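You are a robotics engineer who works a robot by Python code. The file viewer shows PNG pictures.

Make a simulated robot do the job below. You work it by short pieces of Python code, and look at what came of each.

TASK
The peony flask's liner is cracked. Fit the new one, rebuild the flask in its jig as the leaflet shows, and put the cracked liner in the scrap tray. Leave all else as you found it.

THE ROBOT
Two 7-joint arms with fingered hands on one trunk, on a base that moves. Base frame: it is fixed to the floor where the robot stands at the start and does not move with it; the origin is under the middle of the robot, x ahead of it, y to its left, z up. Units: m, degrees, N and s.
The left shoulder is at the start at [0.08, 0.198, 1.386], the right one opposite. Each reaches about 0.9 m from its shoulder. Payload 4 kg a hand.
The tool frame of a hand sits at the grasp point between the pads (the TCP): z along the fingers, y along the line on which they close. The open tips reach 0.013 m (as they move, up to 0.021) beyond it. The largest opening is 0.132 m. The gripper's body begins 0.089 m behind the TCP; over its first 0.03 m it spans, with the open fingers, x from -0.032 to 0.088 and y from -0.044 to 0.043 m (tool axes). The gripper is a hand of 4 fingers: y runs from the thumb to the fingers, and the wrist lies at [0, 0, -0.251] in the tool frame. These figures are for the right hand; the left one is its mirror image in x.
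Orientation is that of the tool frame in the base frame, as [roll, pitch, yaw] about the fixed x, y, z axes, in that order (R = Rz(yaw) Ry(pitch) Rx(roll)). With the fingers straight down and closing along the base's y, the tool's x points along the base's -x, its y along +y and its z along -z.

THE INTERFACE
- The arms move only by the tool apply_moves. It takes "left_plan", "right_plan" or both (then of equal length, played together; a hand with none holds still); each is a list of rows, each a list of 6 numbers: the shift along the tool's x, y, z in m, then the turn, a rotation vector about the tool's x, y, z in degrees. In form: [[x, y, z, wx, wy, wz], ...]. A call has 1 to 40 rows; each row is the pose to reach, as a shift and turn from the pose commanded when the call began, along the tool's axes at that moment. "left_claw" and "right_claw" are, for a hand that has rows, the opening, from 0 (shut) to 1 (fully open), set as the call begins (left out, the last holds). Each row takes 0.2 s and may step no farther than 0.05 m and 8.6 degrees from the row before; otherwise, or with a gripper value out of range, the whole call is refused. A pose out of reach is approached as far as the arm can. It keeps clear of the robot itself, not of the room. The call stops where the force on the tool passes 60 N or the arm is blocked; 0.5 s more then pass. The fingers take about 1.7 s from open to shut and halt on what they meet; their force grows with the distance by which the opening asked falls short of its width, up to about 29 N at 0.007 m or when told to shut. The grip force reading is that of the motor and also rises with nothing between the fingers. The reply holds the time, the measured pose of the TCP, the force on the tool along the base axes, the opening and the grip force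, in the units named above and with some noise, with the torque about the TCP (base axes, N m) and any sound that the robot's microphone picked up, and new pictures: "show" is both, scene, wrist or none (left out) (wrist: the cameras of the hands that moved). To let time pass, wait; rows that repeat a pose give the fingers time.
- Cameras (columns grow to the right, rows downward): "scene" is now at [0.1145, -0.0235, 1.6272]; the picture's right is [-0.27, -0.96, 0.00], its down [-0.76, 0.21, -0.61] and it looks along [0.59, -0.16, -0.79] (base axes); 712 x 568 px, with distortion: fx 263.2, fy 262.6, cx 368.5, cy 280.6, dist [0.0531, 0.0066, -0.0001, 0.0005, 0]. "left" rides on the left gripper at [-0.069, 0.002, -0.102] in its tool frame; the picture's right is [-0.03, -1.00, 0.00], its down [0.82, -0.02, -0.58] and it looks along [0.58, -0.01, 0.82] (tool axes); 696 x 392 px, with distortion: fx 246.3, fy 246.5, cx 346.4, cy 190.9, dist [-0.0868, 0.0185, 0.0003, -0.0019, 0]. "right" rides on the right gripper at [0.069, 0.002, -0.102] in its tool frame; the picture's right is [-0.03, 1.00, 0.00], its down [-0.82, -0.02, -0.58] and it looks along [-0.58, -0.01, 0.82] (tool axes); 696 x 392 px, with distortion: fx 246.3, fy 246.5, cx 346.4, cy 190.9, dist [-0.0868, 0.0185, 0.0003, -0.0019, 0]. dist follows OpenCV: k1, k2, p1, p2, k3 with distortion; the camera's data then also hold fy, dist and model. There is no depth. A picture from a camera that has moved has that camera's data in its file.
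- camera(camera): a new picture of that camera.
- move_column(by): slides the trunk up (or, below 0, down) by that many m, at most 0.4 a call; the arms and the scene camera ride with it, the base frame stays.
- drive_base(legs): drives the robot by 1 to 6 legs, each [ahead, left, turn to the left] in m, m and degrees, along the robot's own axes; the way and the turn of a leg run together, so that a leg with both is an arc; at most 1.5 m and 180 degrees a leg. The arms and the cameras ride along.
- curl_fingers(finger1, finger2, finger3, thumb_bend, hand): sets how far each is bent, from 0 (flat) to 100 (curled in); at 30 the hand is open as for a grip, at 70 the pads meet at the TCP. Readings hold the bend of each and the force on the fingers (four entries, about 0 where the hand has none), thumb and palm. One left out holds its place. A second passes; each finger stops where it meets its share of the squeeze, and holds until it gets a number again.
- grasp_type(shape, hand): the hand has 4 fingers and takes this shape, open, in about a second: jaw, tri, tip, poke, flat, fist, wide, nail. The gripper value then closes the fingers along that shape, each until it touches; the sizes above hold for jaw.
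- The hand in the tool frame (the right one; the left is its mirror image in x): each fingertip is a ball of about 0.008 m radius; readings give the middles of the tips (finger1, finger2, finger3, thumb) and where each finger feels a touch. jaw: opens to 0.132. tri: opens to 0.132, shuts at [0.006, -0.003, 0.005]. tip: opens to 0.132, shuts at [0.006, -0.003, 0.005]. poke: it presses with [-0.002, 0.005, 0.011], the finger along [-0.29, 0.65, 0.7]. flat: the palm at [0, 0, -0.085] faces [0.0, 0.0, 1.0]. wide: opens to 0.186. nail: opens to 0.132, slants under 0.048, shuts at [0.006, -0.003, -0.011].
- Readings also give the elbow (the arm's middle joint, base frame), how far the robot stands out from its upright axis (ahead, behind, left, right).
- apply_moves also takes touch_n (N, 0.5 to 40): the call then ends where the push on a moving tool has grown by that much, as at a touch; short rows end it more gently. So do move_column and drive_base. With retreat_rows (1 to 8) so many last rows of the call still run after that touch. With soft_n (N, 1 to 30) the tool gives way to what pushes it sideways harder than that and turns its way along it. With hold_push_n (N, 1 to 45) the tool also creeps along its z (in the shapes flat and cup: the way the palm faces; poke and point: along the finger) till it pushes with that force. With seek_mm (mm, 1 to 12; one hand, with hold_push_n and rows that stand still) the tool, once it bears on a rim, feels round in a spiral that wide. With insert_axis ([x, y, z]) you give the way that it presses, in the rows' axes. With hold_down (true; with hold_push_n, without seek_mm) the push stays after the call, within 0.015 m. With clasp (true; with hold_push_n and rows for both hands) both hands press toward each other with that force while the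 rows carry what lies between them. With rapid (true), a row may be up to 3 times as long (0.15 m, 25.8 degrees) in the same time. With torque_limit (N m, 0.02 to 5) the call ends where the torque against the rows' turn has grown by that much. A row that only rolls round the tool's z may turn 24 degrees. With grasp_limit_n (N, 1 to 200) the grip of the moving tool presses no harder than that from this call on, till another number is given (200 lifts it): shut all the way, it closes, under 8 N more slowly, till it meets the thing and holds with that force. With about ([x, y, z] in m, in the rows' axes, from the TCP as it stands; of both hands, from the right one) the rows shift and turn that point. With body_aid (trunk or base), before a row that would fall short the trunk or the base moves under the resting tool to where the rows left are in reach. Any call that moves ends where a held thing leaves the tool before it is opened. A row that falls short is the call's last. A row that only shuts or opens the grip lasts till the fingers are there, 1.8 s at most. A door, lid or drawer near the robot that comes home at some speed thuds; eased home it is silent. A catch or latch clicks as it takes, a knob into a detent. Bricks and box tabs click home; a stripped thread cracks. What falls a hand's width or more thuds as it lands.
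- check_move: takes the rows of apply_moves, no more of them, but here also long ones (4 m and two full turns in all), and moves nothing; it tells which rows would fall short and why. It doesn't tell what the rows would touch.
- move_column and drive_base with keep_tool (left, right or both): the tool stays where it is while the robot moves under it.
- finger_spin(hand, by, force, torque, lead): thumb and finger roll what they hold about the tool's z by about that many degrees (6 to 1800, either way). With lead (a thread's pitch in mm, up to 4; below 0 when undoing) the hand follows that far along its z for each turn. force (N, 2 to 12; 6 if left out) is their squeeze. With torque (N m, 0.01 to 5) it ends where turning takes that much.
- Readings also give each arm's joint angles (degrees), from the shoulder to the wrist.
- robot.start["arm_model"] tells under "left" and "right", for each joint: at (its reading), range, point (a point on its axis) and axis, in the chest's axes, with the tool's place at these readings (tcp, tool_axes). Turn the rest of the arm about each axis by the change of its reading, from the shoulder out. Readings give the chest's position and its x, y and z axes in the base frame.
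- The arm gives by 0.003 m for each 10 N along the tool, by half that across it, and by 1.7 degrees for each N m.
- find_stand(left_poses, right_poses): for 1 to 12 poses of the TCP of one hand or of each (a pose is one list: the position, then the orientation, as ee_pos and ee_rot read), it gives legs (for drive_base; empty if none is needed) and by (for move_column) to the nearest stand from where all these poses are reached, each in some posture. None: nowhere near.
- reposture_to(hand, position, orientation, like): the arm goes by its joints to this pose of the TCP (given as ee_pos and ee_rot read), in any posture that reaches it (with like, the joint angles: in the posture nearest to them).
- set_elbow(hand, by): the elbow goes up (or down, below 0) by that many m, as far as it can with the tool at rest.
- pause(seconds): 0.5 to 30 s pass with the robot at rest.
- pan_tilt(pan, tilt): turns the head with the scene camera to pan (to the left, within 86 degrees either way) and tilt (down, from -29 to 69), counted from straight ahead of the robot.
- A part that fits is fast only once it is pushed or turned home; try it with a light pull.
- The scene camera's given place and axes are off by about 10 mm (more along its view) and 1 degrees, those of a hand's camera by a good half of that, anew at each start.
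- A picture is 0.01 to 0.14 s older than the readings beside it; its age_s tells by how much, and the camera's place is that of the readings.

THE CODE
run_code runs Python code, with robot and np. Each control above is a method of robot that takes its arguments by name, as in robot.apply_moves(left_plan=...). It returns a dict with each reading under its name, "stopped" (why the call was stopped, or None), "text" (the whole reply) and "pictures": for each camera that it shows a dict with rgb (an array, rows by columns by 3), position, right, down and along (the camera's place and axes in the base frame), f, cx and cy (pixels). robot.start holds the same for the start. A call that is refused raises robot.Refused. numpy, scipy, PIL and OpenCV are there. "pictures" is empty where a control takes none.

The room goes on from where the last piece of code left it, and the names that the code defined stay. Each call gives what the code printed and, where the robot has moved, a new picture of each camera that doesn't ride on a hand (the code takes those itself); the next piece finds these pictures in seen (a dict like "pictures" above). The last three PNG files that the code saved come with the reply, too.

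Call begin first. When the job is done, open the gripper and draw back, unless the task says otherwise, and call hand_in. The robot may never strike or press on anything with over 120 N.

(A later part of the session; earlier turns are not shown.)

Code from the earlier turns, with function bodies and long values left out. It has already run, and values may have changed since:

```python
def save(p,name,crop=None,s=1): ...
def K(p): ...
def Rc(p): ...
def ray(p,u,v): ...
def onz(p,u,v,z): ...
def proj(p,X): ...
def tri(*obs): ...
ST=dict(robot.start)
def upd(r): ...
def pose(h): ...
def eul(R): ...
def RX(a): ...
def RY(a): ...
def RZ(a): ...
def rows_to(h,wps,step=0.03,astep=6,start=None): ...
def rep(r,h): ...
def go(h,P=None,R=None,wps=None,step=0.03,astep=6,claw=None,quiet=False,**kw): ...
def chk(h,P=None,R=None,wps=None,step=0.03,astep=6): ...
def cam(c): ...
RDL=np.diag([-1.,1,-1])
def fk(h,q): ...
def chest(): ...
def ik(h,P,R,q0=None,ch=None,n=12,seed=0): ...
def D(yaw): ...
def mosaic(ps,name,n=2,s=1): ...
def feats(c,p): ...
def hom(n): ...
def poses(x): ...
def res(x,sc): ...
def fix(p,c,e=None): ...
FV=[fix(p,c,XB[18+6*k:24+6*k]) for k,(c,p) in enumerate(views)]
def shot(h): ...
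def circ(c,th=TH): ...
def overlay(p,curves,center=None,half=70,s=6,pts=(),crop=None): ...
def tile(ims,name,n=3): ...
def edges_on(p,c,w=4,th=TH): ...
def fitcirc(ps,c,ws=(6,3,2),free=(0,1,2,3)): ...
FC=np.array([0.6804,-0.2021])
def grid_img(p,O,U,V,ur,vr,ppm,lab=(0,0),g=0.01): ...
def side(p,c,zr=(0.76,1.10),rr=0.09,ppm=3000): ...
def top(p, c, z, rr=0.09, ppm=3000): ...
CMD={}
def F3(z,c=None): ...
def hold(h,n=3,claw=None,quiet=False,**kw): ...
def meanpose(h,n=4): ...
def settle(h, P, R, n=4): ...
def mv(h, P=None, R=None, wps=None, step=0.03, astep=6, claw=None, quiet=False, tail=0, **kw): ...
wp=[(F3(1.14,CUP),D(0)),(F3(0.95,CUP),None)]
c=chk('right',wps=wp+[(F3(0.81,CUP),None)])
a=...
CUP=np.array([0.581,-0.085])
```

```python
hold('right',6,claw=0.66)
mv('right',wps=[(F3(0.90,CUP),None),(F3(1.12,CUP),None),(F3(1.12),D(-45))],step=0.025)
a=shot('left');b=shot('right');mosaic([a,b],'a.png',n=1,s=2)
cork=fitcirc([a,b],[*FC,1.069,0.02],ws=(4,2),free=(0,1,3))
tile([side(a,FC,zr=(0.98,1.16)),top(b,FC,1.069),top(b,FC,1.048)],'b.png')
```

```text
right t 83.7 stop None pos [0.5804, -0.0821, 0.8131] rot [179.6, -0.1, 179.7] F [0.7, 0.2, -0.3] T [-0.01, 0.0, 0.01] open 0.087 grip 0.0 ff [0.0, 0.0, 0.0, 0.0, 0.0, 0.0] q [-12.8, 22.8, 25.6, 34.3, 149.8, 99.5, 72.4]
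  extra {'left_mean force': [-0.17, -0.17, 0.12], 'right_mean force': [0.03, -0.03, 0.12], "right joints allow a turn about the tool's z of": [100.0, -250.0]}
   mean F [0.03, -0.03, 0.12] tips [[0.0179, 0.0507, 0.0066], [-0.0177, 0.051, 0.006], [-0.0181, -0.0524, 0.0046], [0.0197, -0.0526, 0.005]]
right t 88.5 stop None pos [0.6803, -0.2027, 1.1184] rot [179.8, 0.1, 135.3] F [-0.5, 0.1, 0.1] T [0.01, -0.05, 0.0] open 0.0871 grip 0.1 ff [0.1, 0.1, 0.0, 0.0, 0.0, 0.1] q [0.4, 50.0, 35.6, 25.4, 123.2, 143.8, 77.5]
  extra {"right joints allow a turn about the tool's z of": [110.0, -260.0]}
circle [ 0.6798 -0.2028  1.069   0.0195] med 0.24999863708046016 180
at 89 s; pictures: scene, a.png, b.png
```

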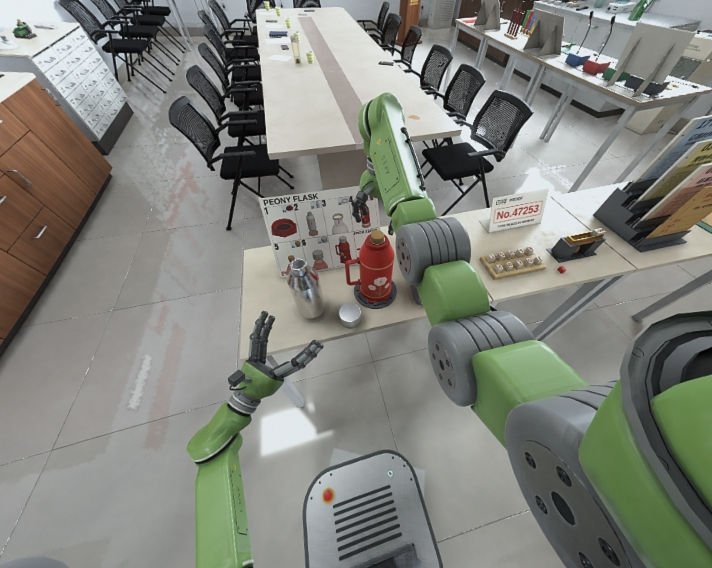

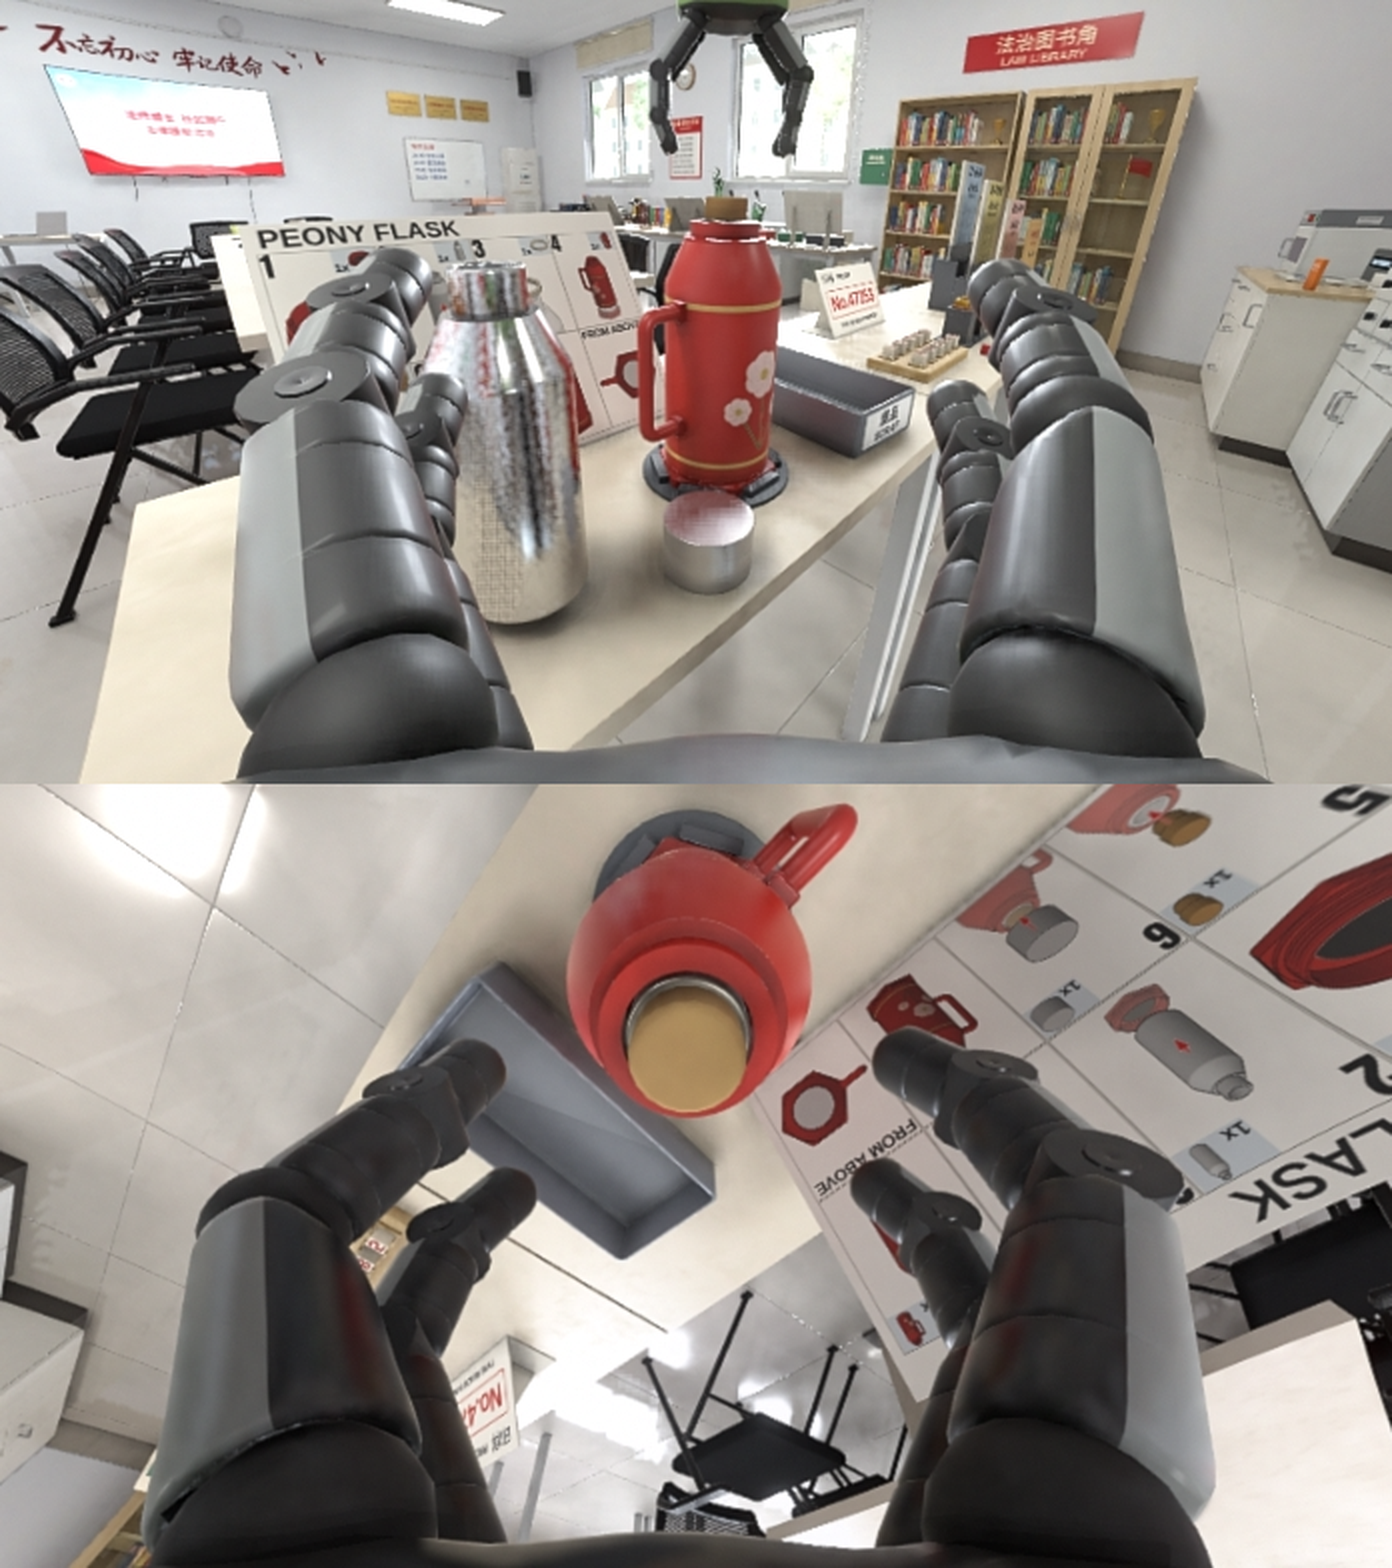

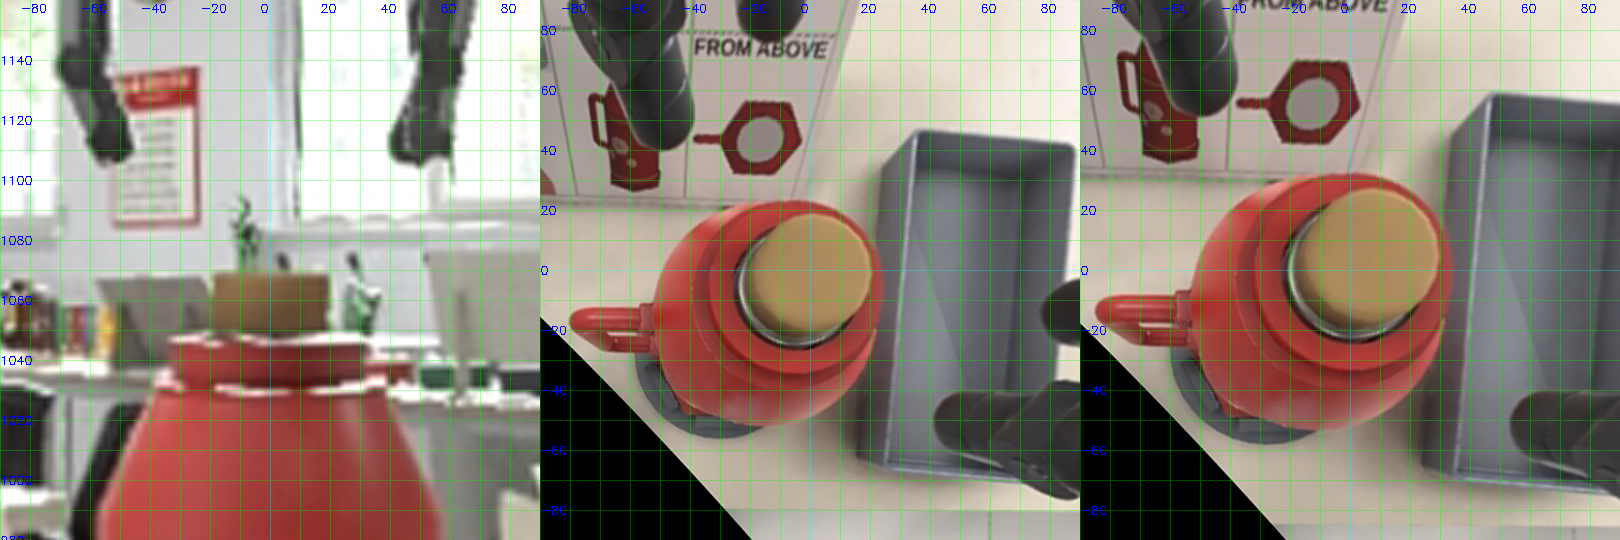

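```python
FC=np.array([0.680,-0.2025])
def tips(h,r=None):
    r=r or ST; p_,R_=pose(h); return p_+np.array(r[h+'_fingertips'])@R_.T
mv('right',F3(1.0635),step=0.012,claw=0.5,touch_n=4)
hold('right',8,claw=0,grasp_limit_n=15)
print(tips('right'))
ims=[side(shot('left'),FC,zr=(0.96,1.16))]
r=mv('right',F3(1.0735),step=0.0025,tail=2,touch_n=14); print(r.get('right_mean force'))
ims.append(side(shot('left'),FC,zr=(0.96,1.16)))
b=shot('right');ims.append(top(b,FC,1.07,rr=0.09))
tile(ims,'a.png')
```

```text
right t 91.6 stop None pos [0.6795, -0.2025, 1.0625] rot [179.9, 0.0, 135.2] F [-0.2, 0.1, 0.0] T [0.02, -0.01, 0.01] open 0.0654 grip 0.0 ff [0.1, 0.0, 0.0, 0.0, 0.0, 0.0] q [0.5, 47.1, 28.5, 31.6, 128.8, 136.3, 83.0]
  extra {"right joints allow a turn about the tool's z of": [90.0, -260.0]}
right t 95.2 stop None pos [0.6791, -0.2021, 1.0626] rot [179.9, 0.0, 135.2] F [0.6, -0.5, 0.8] T [0.01, -0.03, -0.03] open 0.0189 grip 10.7 ff [10.4, 11.3, 10.6, 0.1, 11.1, 0.0] q [0.4, 46.9, 28.7, 31.6, 128.7, 136.4, 83.0]
  extra {'left_mean force': [0.02, -0.02, -0.01], 'right_mean force': [-0.12, -0.17, 0.18], 'right_touch': [[0.0142, 0.0161, 0.0133], [-0.0135, 0.0151, 0.012], [-0.0134, -0.0182, 0.0132], [0.0145, -0.0157, 0.0092]], "right joints allow a turn about the tool's z of": [90.0, -260.0]}
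   mean F [-0.12, -0.17, 0.18] tips [[0.0186, 0.018, 0.0059], [-0.0169, 0.0178, 0.0052], [-0.0179, -0.0182, 0.0066], [0.0188, -0.0158, 0.0051]]
[[ 0.6786 -0.1762  1.0567]
 [ 0.7036 -0.2014  1.0574]
 [ 0.679  -0.2276  1.056 ]
 [ 0.6546 -0.2001  1.0575]]
right t 97.0 stop None pos [0.678, -0.2022, 1.0728] rot [179.8, -0.2, 135.2] F [-0.9, -0.4, 0.1] T [0.0, 0.03, 0.01] open 0.0185 grip 10.4 ff [10.0, 12.2, 9.5, 0.0, 12.1, 0.0] q [0.5, 47.6, 29.6, 30.8, 127.6, 138.0, 81.8]
  extra {'left_mean force': [-0.08, -0.12, -0.12], 'right_mean force': [0.03, -0.3, 0.08], 'right_touch': [[0.0156, 0.0115, 0.005], [-0.0152, 0.0131, 0.0055], [-0.0141, -0.0129, 0.0053], [0.0151, -0.0109, 0.0057]], "right joints allow a turn about the tool's z of": [100.0, -260.0]}
[0.03, -0.3, 0.08]
at 97 s; pictures: scene, a.png
```

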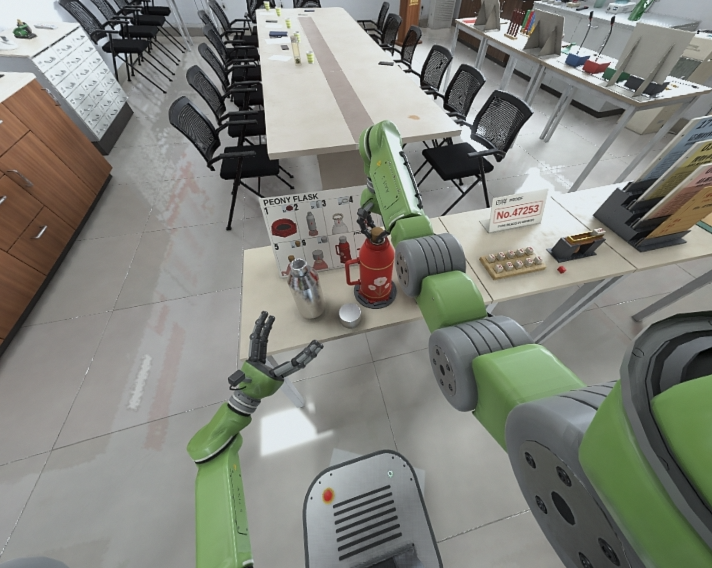

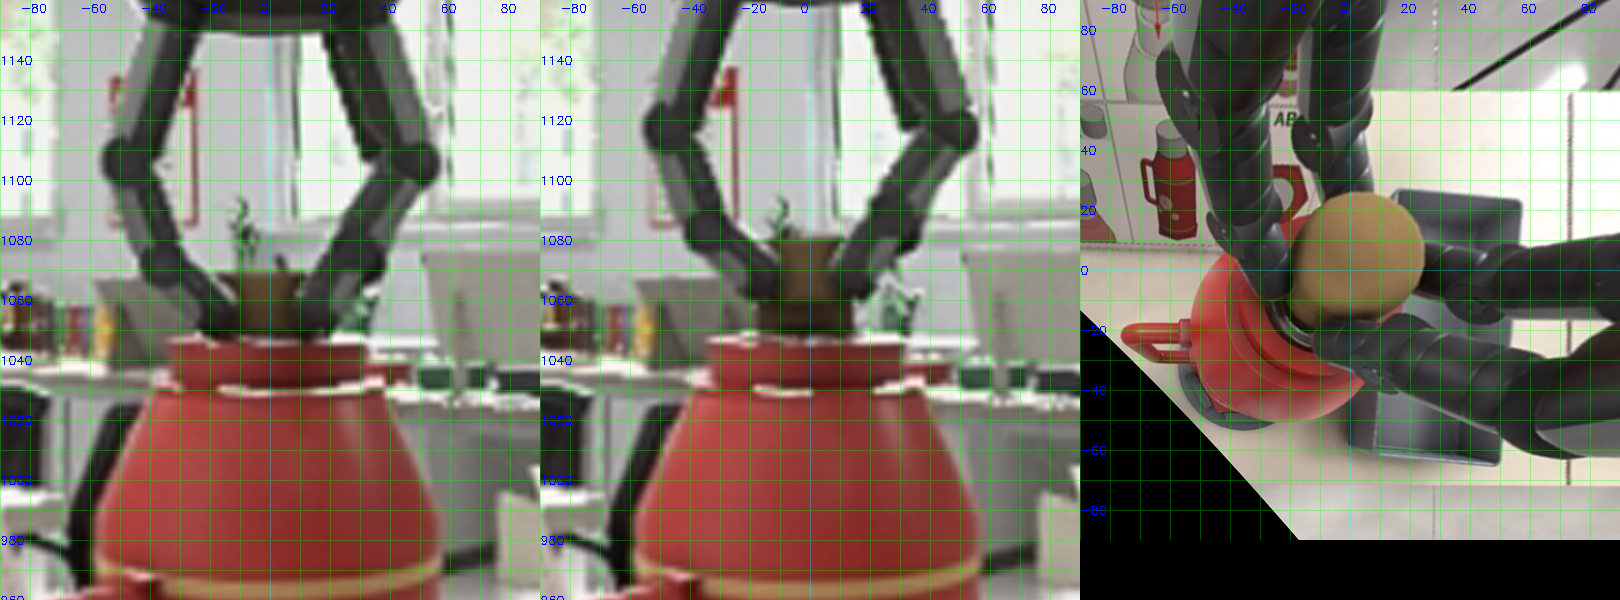

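```python
r=mv('right',F3(1.125),step=0.008,tail=1)
ims=[side(shot('left'),FC,zr=(1.0,1.2))]
CORK=np.array([0.563,-0.205])
wp=[(F3(1.11,CORK),D(0)),(F3(0.86,CORK),None)]
c=chk('right',wps=wp+[(F3(0.80,CORK),None)])
tile(ims,'a.png')
```

```text
right t 99.0 stop None pos [0.6788, -0.2016, 1.1245] rot [179.8, -0.1, 135.2] F [0.6, -0.5, 0.4] T [-0.01, 0.0, -0.06] open 0.0188 grip 10.6 ff [10.0, 12.5, 9.7, 0.0, 12.1, 0.1] q [0.5, 50.1, 35.9, 25.8, 121.9, 145.6, 76.1]
  extra {'right_touch': [[0.0152, 0.012, 0.005], [-0.0149, 0.0126, 0.0045], [-0.0145, -0.0125, 0.005], [0.0145, -0.0114, 0.0053]], "right joints allow a turn about the tool's z of": [110.0, -260.0]}
every row is in reach
right fingertips at the last pose, as now bent (base frame): [[0.545, -0.191, 0.795], [0.581, -0.19, 0.795], [0.581, -0.224, 0.795], [0.544, -0.222, 0.796]]
at 99 s; pictures: scene, a.png
```

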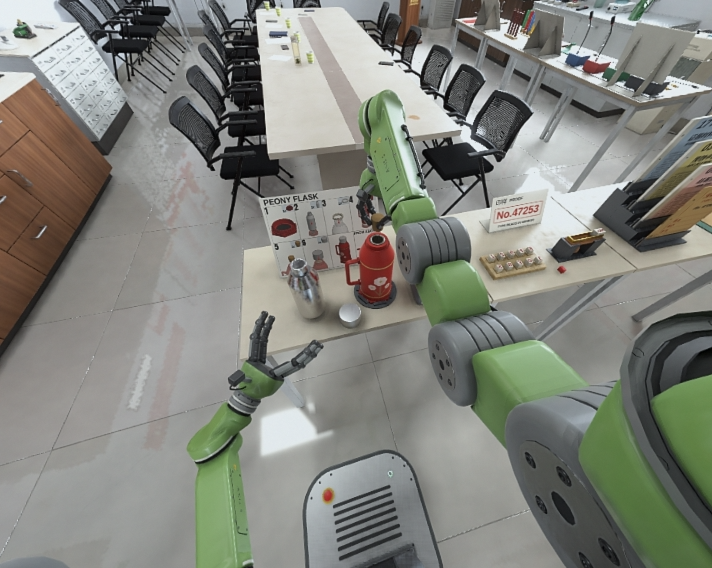

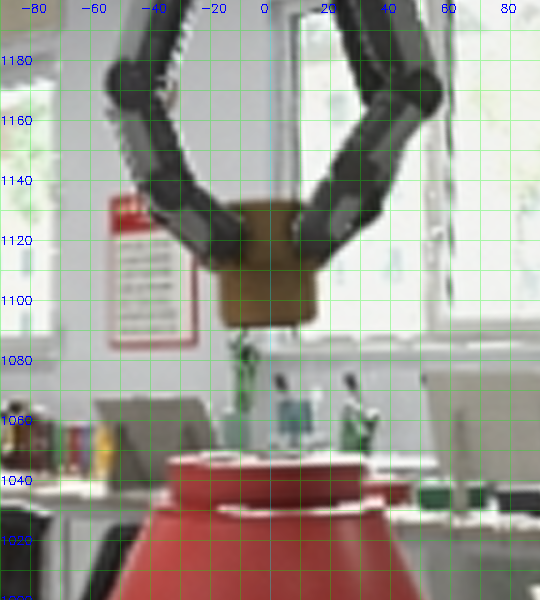

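```python
mv('right',wps=[(F3(1.11,CORK),D(0)),(F3(0.92,CORK),None)],step=0.02)
r=mv('right',F3(0.83,CORK),step=0.005,touch_n=4)
a=shot('left')
if not r['stopped']:
    r=mv('right',F3(0.80,CORK),step=0.002,touch_n=2)
    hold('right',3)
mosaic([shot('left'),shot('right')],'a.png',n=1,s=2)
```

```text
right t 103.7 stop None pos [0.5632, -0.2071, 0.9194] rot [180.0, -0.1, -179.5] F [1.0, 0.0, -0.3] T [-0.01, 0.0, -0.01] open 0.0183 grip 15.0 ff [14.8, 16.5, 17.2, 0.0, 15.9, 0.0] q [1.0, 3.5, 57.6, 37.4, 137.9, 122.0, 46.5]
  extra {'right_touch': [[0.0147, 0.0113, 0.0045], [-0.0149, 0.0123, 0.0042], [-0.0147, -0.0137, 0.0046], [0.0161, -0.011, 0.0038]], "right joints allow a turn about the tool's z of": [130.0, -220.0]}
right t 108.0 stop None pos [0.5611, -0.2058, 0.8287] rot [180.0, -0.2, -179.5] F [-0.3, 0.3, 0.2] T [-0.02, 0.01, 0.0] open 0.0179 grip 15.1 ff [15.1, 16.6, 17.8, 0.0, 16.4, 0.0] q [1.0, 9.1, 41.3, 36.4, 146.9, 105.1, 55.5]
  extra {'right_touch': [[0.0145, 0.0112, 0.0041], [-0.0154, 0.0117, 0.0041], [-0.0151, -0.0138, 0.005], [0.0163, -0.0104, 0.0041]], "right joints allow a turn about the tool's z of": [120.0, -230.0]}
!! ["stopped in row 10 (right hand): the force on the tool changed by as much as was asked; the commanded pose now lies on the row's line, as far along as the tool got"]
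right t 110.6 stop stopped in row 10 (right hand): the force on the tool changed by as much as was asked; the commanded pose now lies on the row's line, as far along as the tool got pos [0.563, -0.2043, 0.8127] rot [180.0, -0.2, -179.5] F [-0.3, 0.2, 0.2] T [-0.03, -0.02, -0.02] open 0.0179 grip 14.7 ff [15.6, 17.3, 18.1, 0.1, 16.5, 0.1] q [0.8, 11.1, 37.7, 35.4, 148.5, 101.5, 57.3]
  extra {'right_touch': [[0.0153, 0.0119, 0.0037], [-0.015, 0.0129, 0.0041], [-0.0146, -0.014, 0.0054], [0.0156, -0.0094, 0.004]], "right joints allow a turn about the tool's z of": [110.0, -230.0], 'stopped in row 10 (right hand)': "the force on the tool changed by as much as was asked; the commanded pose now lies on the row's line, as far along as the tool got"}
right t 111.2 stop None pos [0.5629, -0.2043, 0.8127] rot [180.0, -0.2, -179.5] F [-0.3, -0.9, -0.8] T [0.01, 0.04, 0.01] open 0.0179 grip 14.3 ff [15.6, 17.3, 18.2, 0.0, 16.4, 0.0] q [0.8, 11.1, 37.7, 35.4, 148.5, 101.5, 57.3]
  extra {'left_mean force': [0.18, -0.02, -0.09], 'right_mean force': [0.37, -0.37, -0.24], 'right_touch': [[0.0148, 0.0109, 0.0045], [-0.0154, 0.0122, 0.0048], [-0.0156, -0.014, 0.005], [0.016, -0.0092, 0.004]], "right joints allow a turn about the tool's z of": [110.0, -230.0]}
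   mean F [0.37, -0.37, -0.24] tips [[0.0184, 0.0143, 0.004], [-0.0175, 0.0151, 0.0041], [-0.0189, -0.0173, 0.0053], [0.0212, -0.0117, 0.0037]]
at 111 s; pictures: scene, a.png
```

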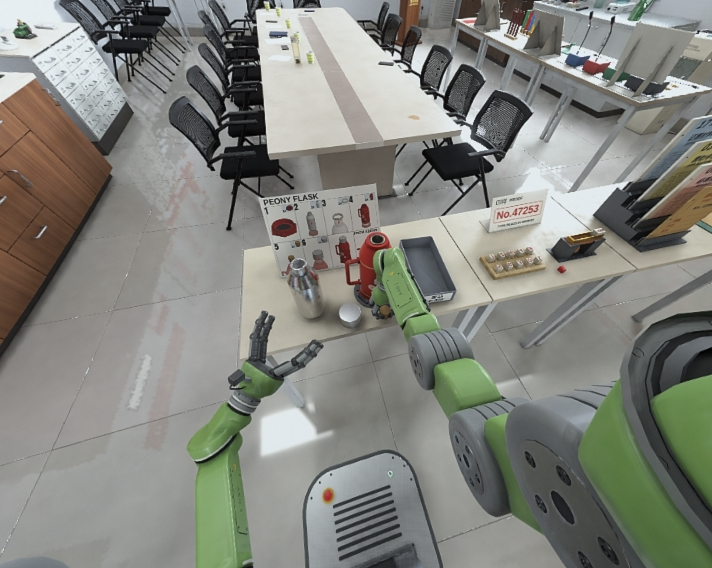

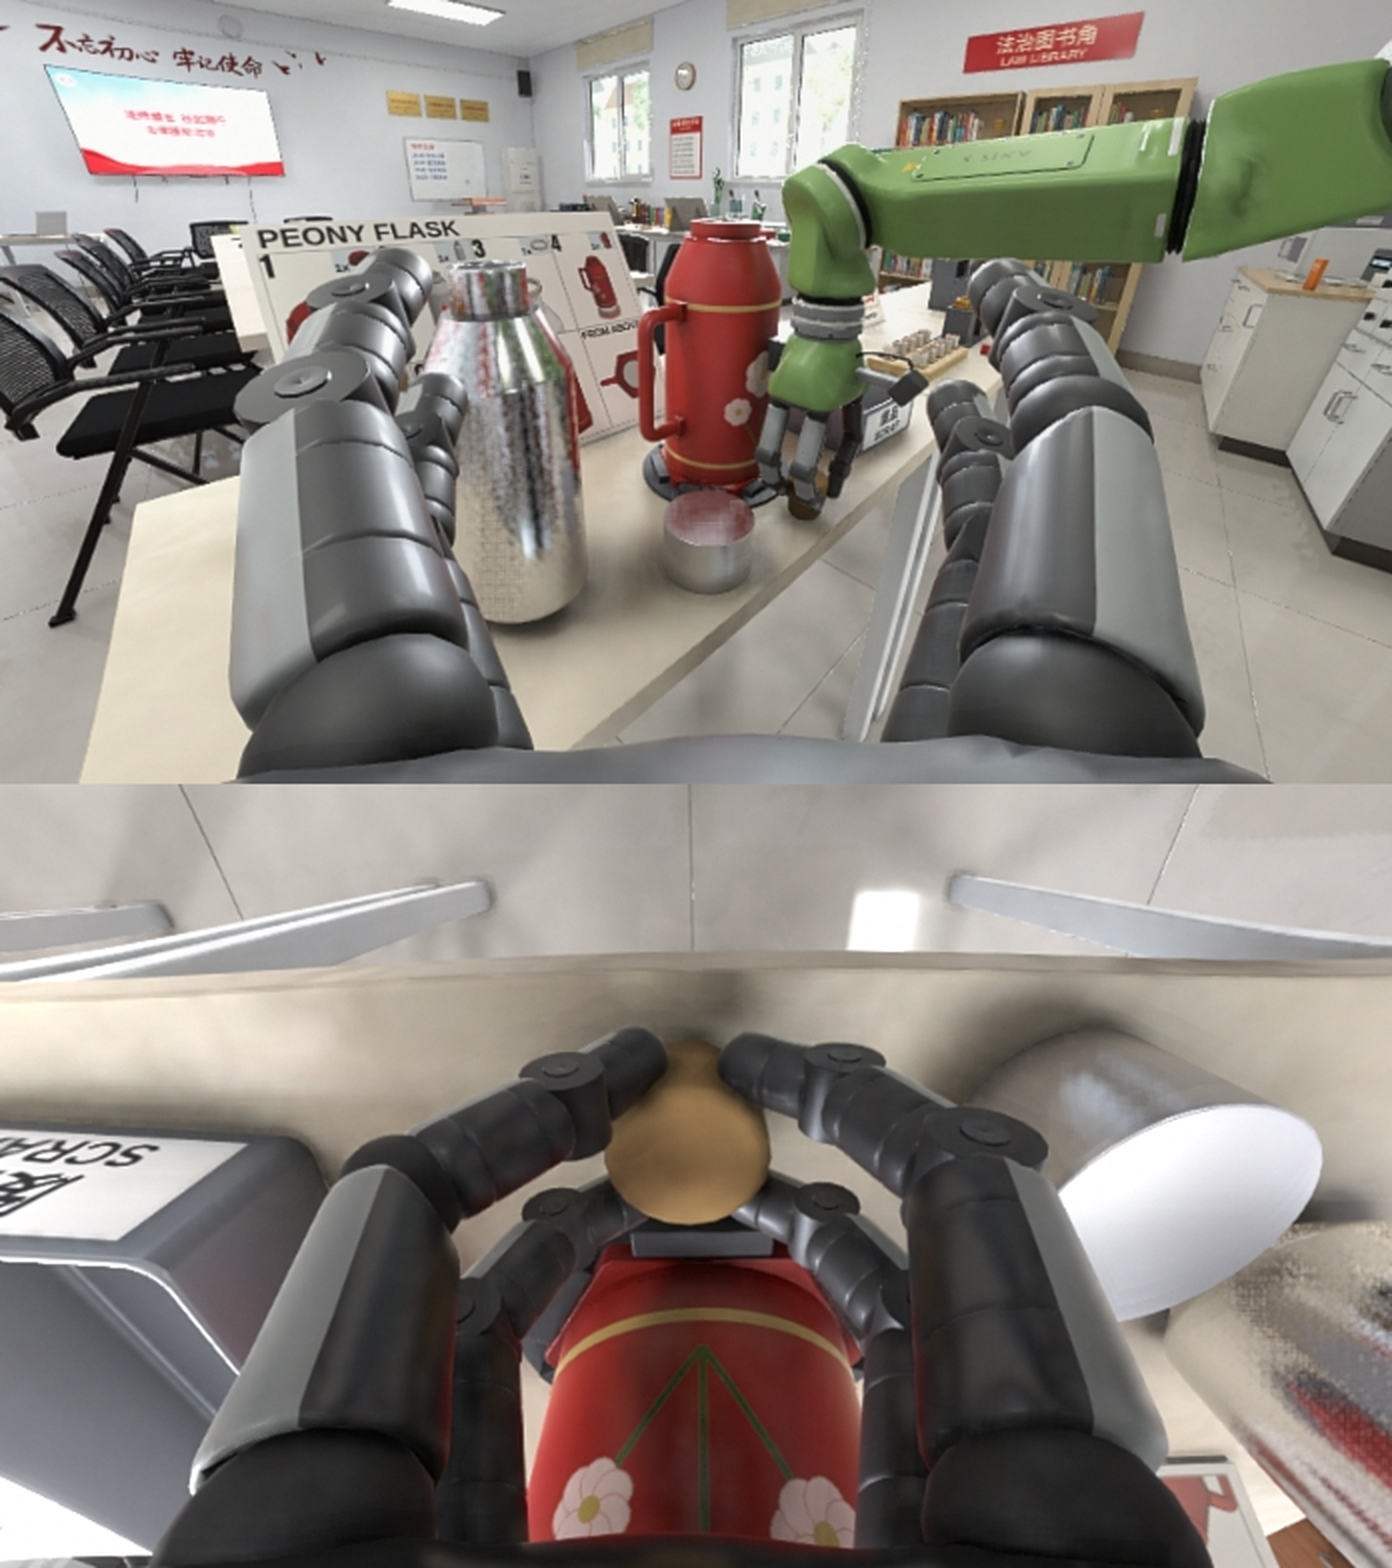

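```python
hold('right',6,claw=0.42)
mv('right',wps=[(F3(0.87,CORK),None)],step=0.012)
mv('right',wps=[(F3(1.10,CORK),None),(F3(1.10),D(-60)),(F3(1.09),D(-120))],step=0.025,astep=8,claw=0.72)
a=shot('left');b=shot('right');mosaic([a,b],'a.png',n=1,s=2)
nk=fitcirc([b],[*FC,1.048,0.033],ws=(4,2),free=(0,1,3))
tile([side(a,FC,zr=(0.98,1.16)),top(b,FC,1.048)],'b.png')
```

```text
right t 113.2 stop None pos [0.5629, -0.2043, 0.8127] rot [180.0, -0.2, -179.5] F [0.0, 0.0, 0.1] T [0.0, 0.03, 0.0] open 0.0551 grip 0.0 ff [0.0, 0.0, 0.0, 0.1, 0.0, 0.0] q [0.8, 11.1, 37.7, 35.4, 148.5, 101.5, 57.3]
  extra {'left_mean force': [0.14, 0.08, 0.02], 'right_mean force': [0.12, 0.07, -0.28], "right joints allow a turn about the tool's z of": [110.0, -230.0]}
   mean F [0.12, 0.07, -0.28] tips [[0.0175, 0.0366, 0.0055], [-0.0186, 0.036, 0.0045], [-0.0183, -0.0357, 0.005], [0.0189, -0.0358, 0.0056]]
right t 114.7 stop None pos [0.5636, -0.2068, 0.8693] rot [180.0, -0.1, -179.5] F [0.2, 0.1, 0.1] T [0.05, -0.01, -0.01] open 0.0554 grip 0.1 ff [0.0, 0.1, 0.0, 0.0, 0.1, 0.0] q [1.1, 6.3, 47.7, 38.6, 142.8, 113.3, 51.3]
  extra {"right joints allow a turn about the tool's z of": [120.0, -230.0]}
right t 120.3 stop None pos [0.6801, -0.2044, 1.0906] rot [179.7, -0.1, 59.7] F [-0.9, -1.1, -1.2] T [0.01, -0.02, 0.01] open 0.0932 grip 0.1 ff [0.1, 0.1, 0.0, 0.1, 0.0, 0.0] q [0.6, 51.0, 20.3, 42.1, 119.3, 148.6, 149.1]
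  extra {"right joints allow a turn about the tool's z of": [30.0, -330.0]}
circle [ 0.6793 -0.2015  1.048   0.0328] med 0.21947913681509923 87
at 120 s; pictures: scene, a.png, b.png
```

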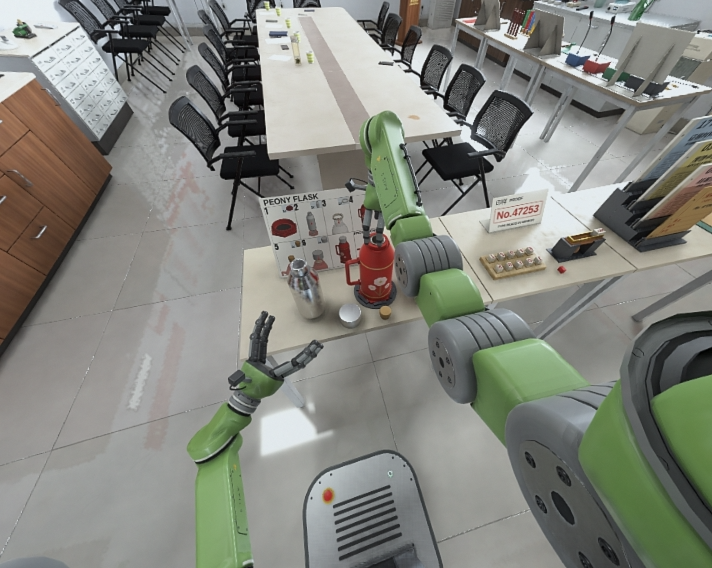

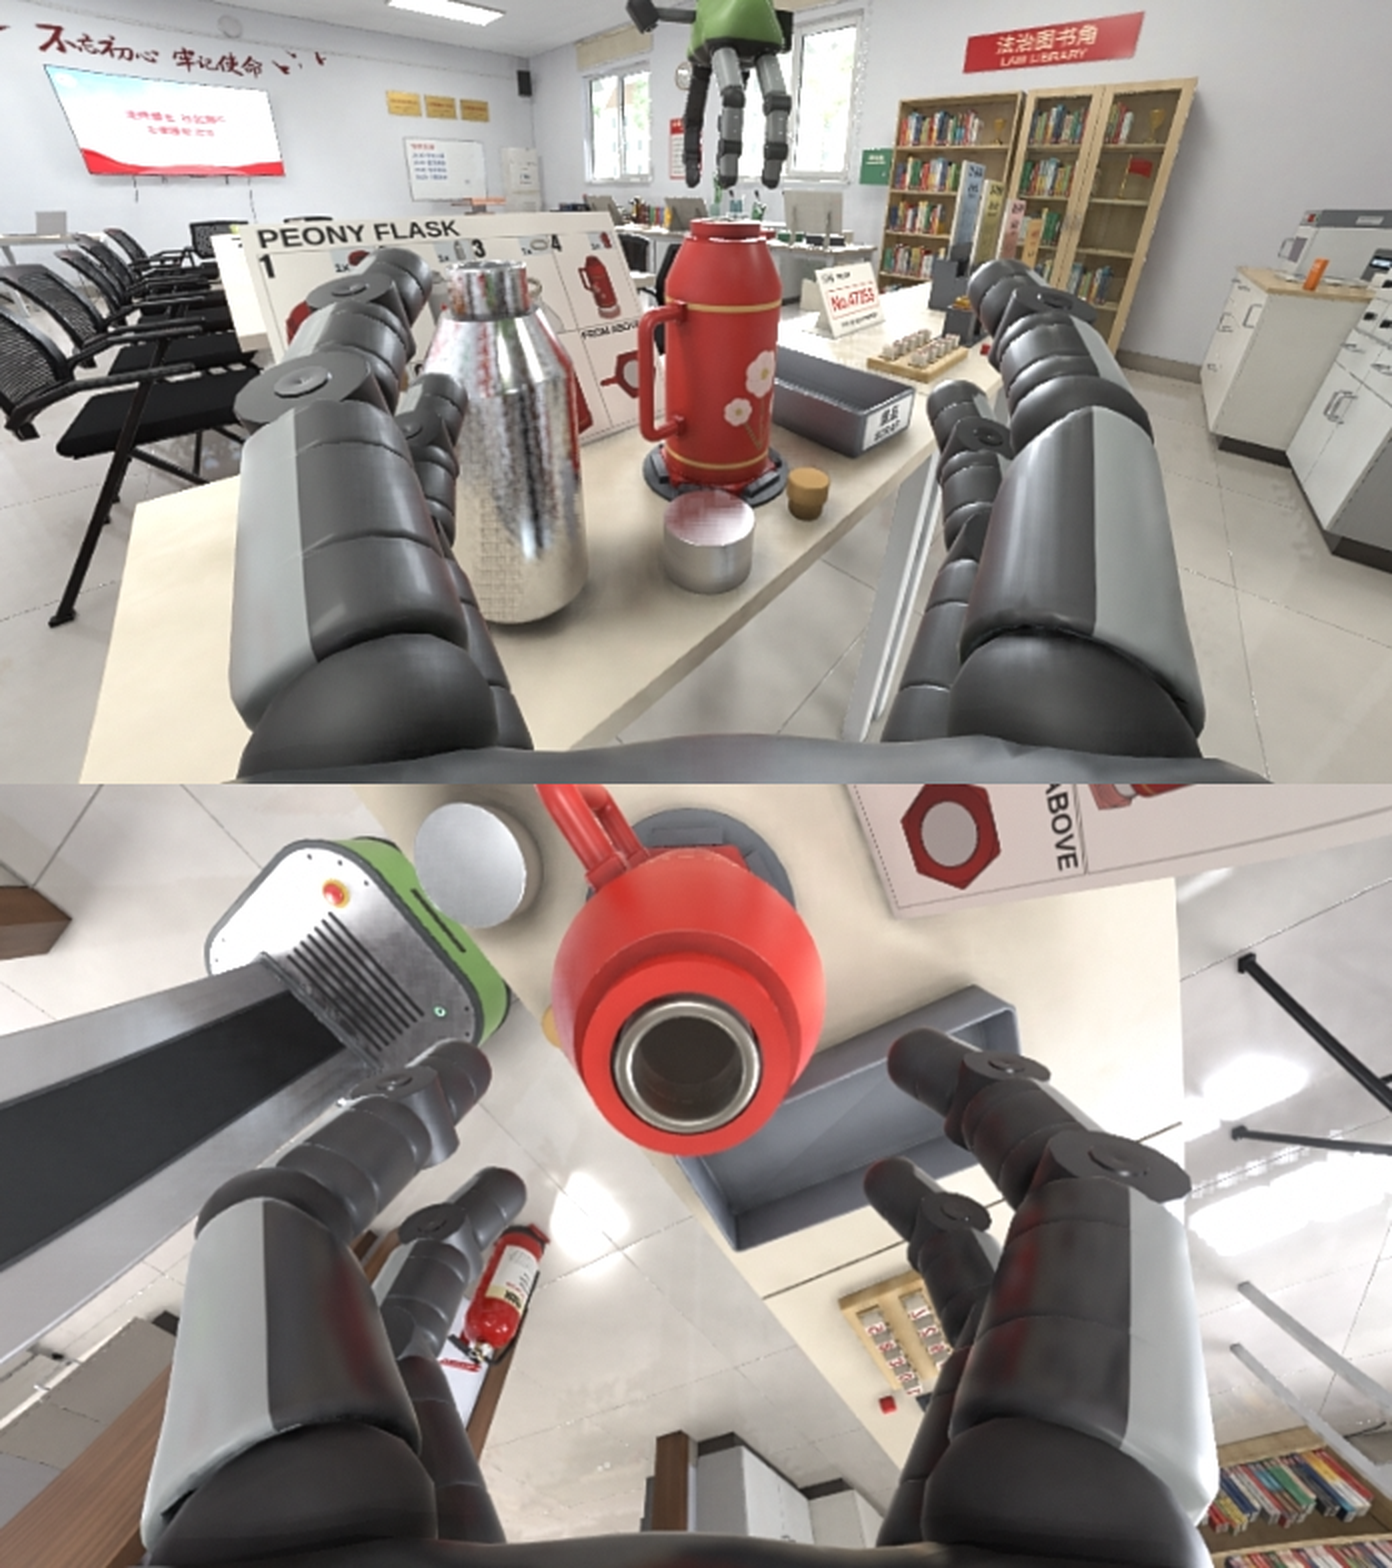

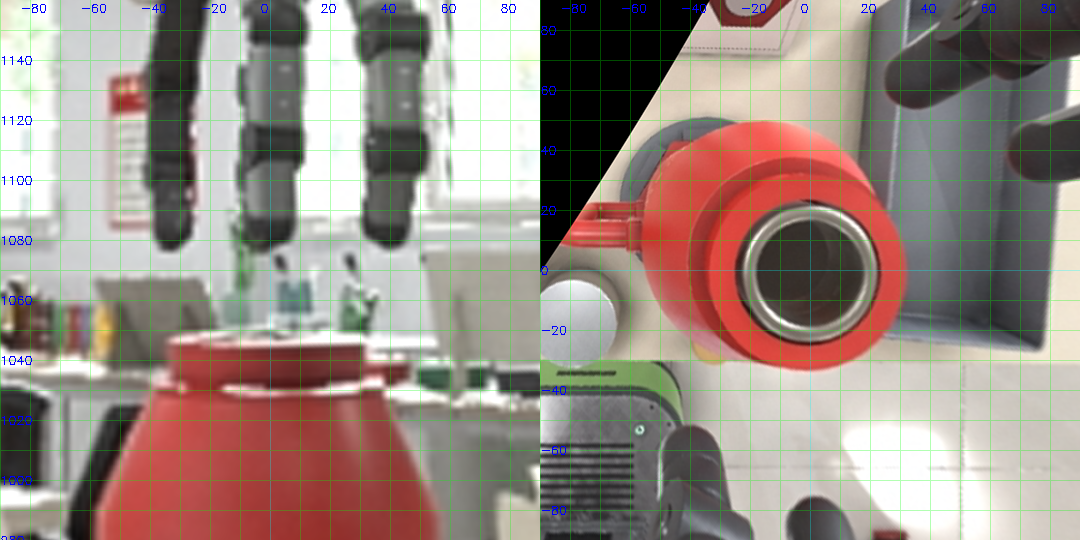

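```python
FC=np.array([0.680,-0.2021])
def rep(r,h):
    print(h,'t',r['time'],'STOP' if r['stopped'] else '','pos',r[h+'_ee_pos'],'rot',r[h+'_ee_rot'],'F',r.get(h+'_mean force',r[h+'_contact_force']),'T',r[h+'_wrist_torque'],'open',r[h+'_opening'],'grip',r[h+'_grip_force'],'ff',r[h+'_finger forces'],'q',np.round(r[h+'_joint angles']).astype(int).tolist())
    extra={k:v for k,v in r.items() if k not in robot.start and not any(s in k for s in('mean force','_touch','joints allow','stopped in'))}
    if extra: print('  extra',extra)
def hold(h,n=3,claw=None,quiet=False,**kw):
    a={h+'_plan':[[0]*6]*n}
    if claw is not None: a[h+'_claw']=claw
    r=upd(robot.apply_moves(**a,**kw))
    if not quiet: rep(r,h); print('   touch',r.get(h+'_touch'))
    return r
CMD['right']=pose('right')
mv('right',F3(1.046),D(-110),step=0.01,touch_n=4)
hold('right',8,claw=0,grasp_limit_n=25)
print(tips('right'),tips('right').mean(0))
SHREF=shot('left')
ims=[side(SHREF,FC,rr=0.12,ppm=2200)]
for y in(-105,-98,-90):
    r=mv('right',None,D(y),astep=1.5,tail=2,torque_limit=2.0)
    if r['stopped']:break
ims.append(side(shot('left'),FC,rr=0.12,ppm=2200))
ims.append(top(shot('right'),FC,0.96,rr=0.12,ppm=2200))
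tile(ims,'a.png')
```

```text
right t 122.7  pos [0.6777, -0.2012, 1.0448] rot [-179.9, 0.1, 70.1] F [0.6, -0.2, 0.7] T [0.01, -0.01, -0.01] open 0.0932 grip 0.1 ff [0.0, 0.1, 0.0, 0.1, 0.1, 0.1] q [0, 50, 15, 44, 126, 140, 146]
right t 127.2  pos [0.6777, -0.2013, 1.0452] rot [180.0, 0.2, 70.3] F [0.26, -0.31, 0.46] T [-0.11, -0.13, 0.14] open 0.0505 grip 25.0 ff [23.5, 23.7, 18.8, 0.1, 21.1, 0.1] q [0, 49, 16, 44, 126, 140, 145]
   touch [[0.0141, 0.0369, 0.0143], [-0.0135, 0.0362, 0.0148], [-0.0141, -0.0347, 0.0143], [0.0156, -0.0294, 0.0069]]
[[ 0.7191 -0.1962  1.0401]
 [ 0.7053 -0.2306  1.0403]
 [ 0.6386 -0.206   1.0397]
 [ 0.6562 -0.1735  1.04  ]] [ 0.6798 -0.2016  1.04  ]
right t 128.5  pos [0.6787, -0.2028, 1.0447] rot [179.8, 0.0, 74.1] F [-0.92, -1.71, -0.17] T [-0.2, 0.0, -0.55] open 0.0503 grip 24.4 ff [20.2, 26.1, 19.4, 0.0, 25.7, 0.0] q [0, 49, 16, 44, 126, 140, 142]
right t 130.0  pos [0.6786, -0.2026, 1.0449] rot [-179.9, 0.1, 80.8] F [0.23, -3.02, -0.29] T [-0.15, -0.22, -0.7] open 0.0502 grip 24.7 ff [21.0, 27.2, 19.2, 0.1, 25.7, 0.0] q [0, 49, 17, 43, 126, 140, 135]
right t 131.7  pos [0.6794, -0.2012, 1.0459] rot [-180.0, 0.3, 89.4] F [-1.24, -2.82, 1.79] T [-0.17, -0.13, -0.43] open 0.0503 grip 25.5 ff [21.3, 26.6, 21.8, 0.0, 25.9, 0.0] q [0, 49, 17, 42, 127, 138, 127]
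at 132 s; pictures: scene, a.png
```

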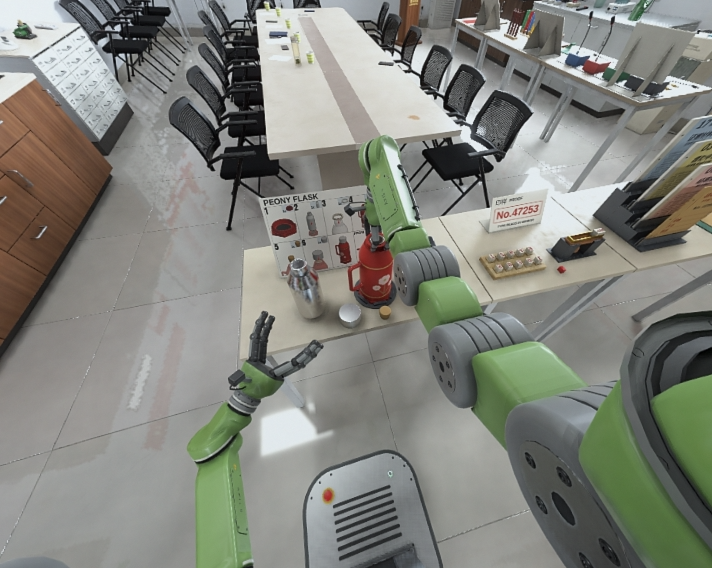

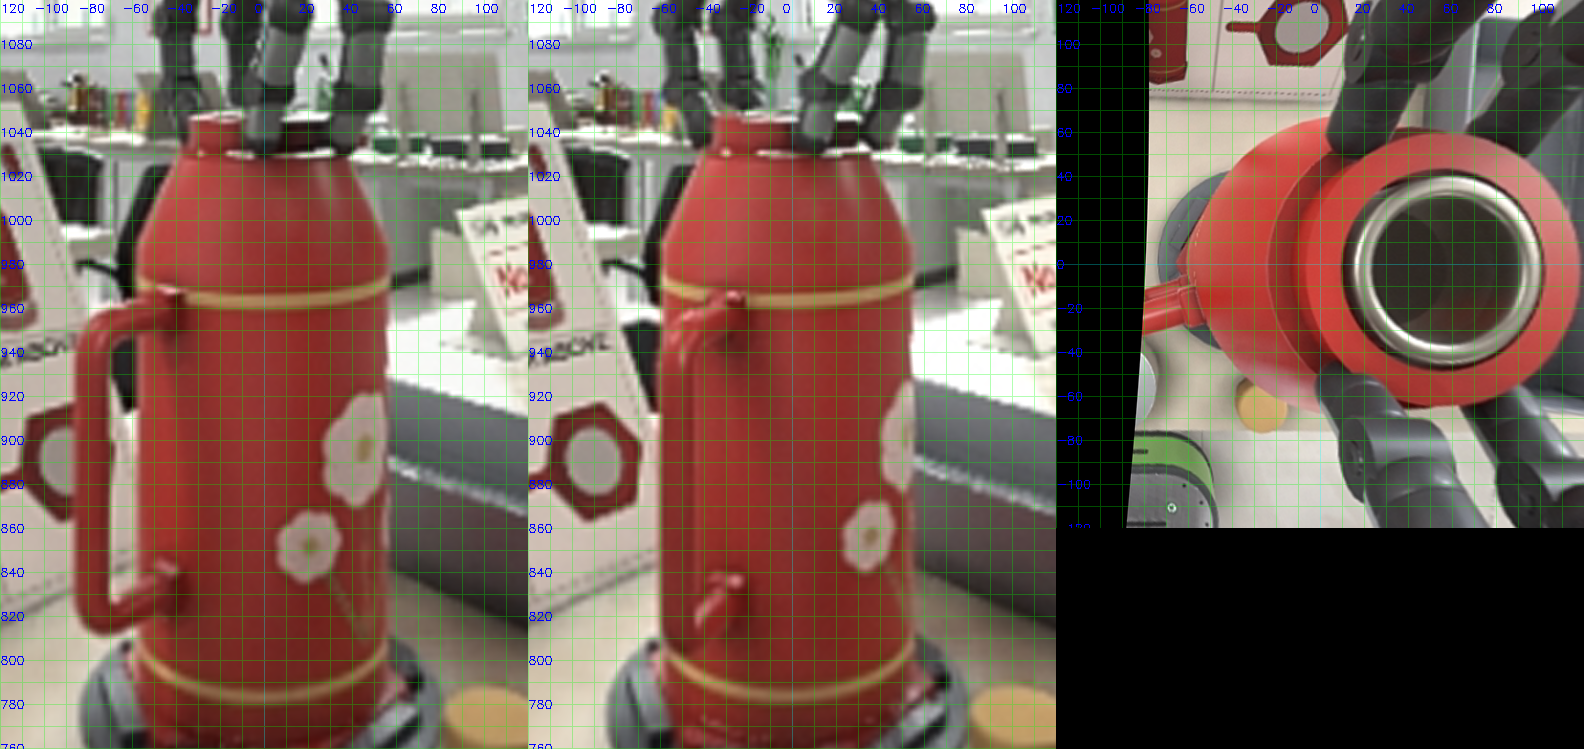

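```python
yaw=-90;z=1.0465;TURN=20
for y in range(-45,200,45):
    z+=0.004*45/360
    r=mv('right',F3(z),D(y),astep=5,tail=2,torque_limit=1.2)
    if r['stopped']:break
    TURN+=45
    fz=r['right_mean force'][2]
    if abs(fz)>1.0: z+=np.clip(fz*0.0003,-0.001,0.001)
    print('   turned',TURN,'z',z)
ims=[side(SHREF,FC,rr=0.12,ppm=2200),side(shot('left'),FC,rr=0.12,ppm=2200),top(shot('right'),FC,0.79,rr=0.12,ppm=2200)]
tile(ims,'a.png')
```

```text
right t 134.0  pos [0.6791, -0.2016, 1.0467] rot [-179.9, 0.2, 134.8] F [0.96, -2.48, -0.34] T [-0.09, -0.17, -0.02] open 0.0502 grip 24.9 ff [23.8, 25.8, 24.4, 0.0, 25.3, 0.0] q [0, 47, 24, 36, 128, 136, 84]
   turned 65 z 1.047
right t 136.5  pos [0.6777, -0.2007, 1.0471] rot [-179.8, 0.2, -179.9] F [0.58, -2.52, 0.42] T [-0.08, -0.07, -0.04] open 0.0503 grip 25.0 ff [23.9, 25.4, 24.5, 0.1, 26.0, 0.1] q [0, 45, 31, 29, 132, 131, 42]
   turned 110 z 1.0474999999999999
right t 139.2  pos [0.6776, -0.2007, 1.0475] rot [-179.8, 0.1, -135.2] F [2.08, -1.61, 2.09] T [-0.02, -0.09, -0.05] open 0.0503 grip 25.0 ff [24.1, 25.3, 24.8, 0.0, 26.5, 0.1] q [0, 44, 38, 20, 135, 126, 0]
   turned 155 z 1.0486269999999998
right t 141.5  pos [0.6772, -0.2022, 1.0479] rot [180.0, 0.1, -90.1] F [1.72, -0.48, -1.95] T [0.02, -0.1, -0.02] open 0.0502 grip 25.2 ff [24.2, 25.2, 24.3, 0.1, 26.2, 0.1] q [0, 44, 39, 18, 136, 126, -45]
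   turned 200 z 1.0485419999999996
right t 144.0  pos [0.6776, -0.2019, 1.0482] rot [179.8, 0.3, -45.1] F [1.43, 0.22, -2.44] T [-0.02, 0.01, -0.01] open 0.0502 grip 25.0 ff [24.3, 25.2, 24.1, 0.0, 26.1, 0.2] q [0, 45, 38, 17, 135, 126, -90]
   turned 245 z 1.0483099999999996
right t 146.4  pos [0.6798, -0.2018, 1.0483] rot [179.7, 0.4, -0.1] F [-0.64, -0.87, 3.23] T [-0.28, 0.04, -0.01] open 0.0503 grip 24.7 ff [24.7, 26.1, 23.6, 0.0, 25.6, 0.1] q [0, 46, 38, 17, 135, 127, -135]
   turned 290 z 1.0497789999999996
at 146 s; pictures: scene, a.png
```

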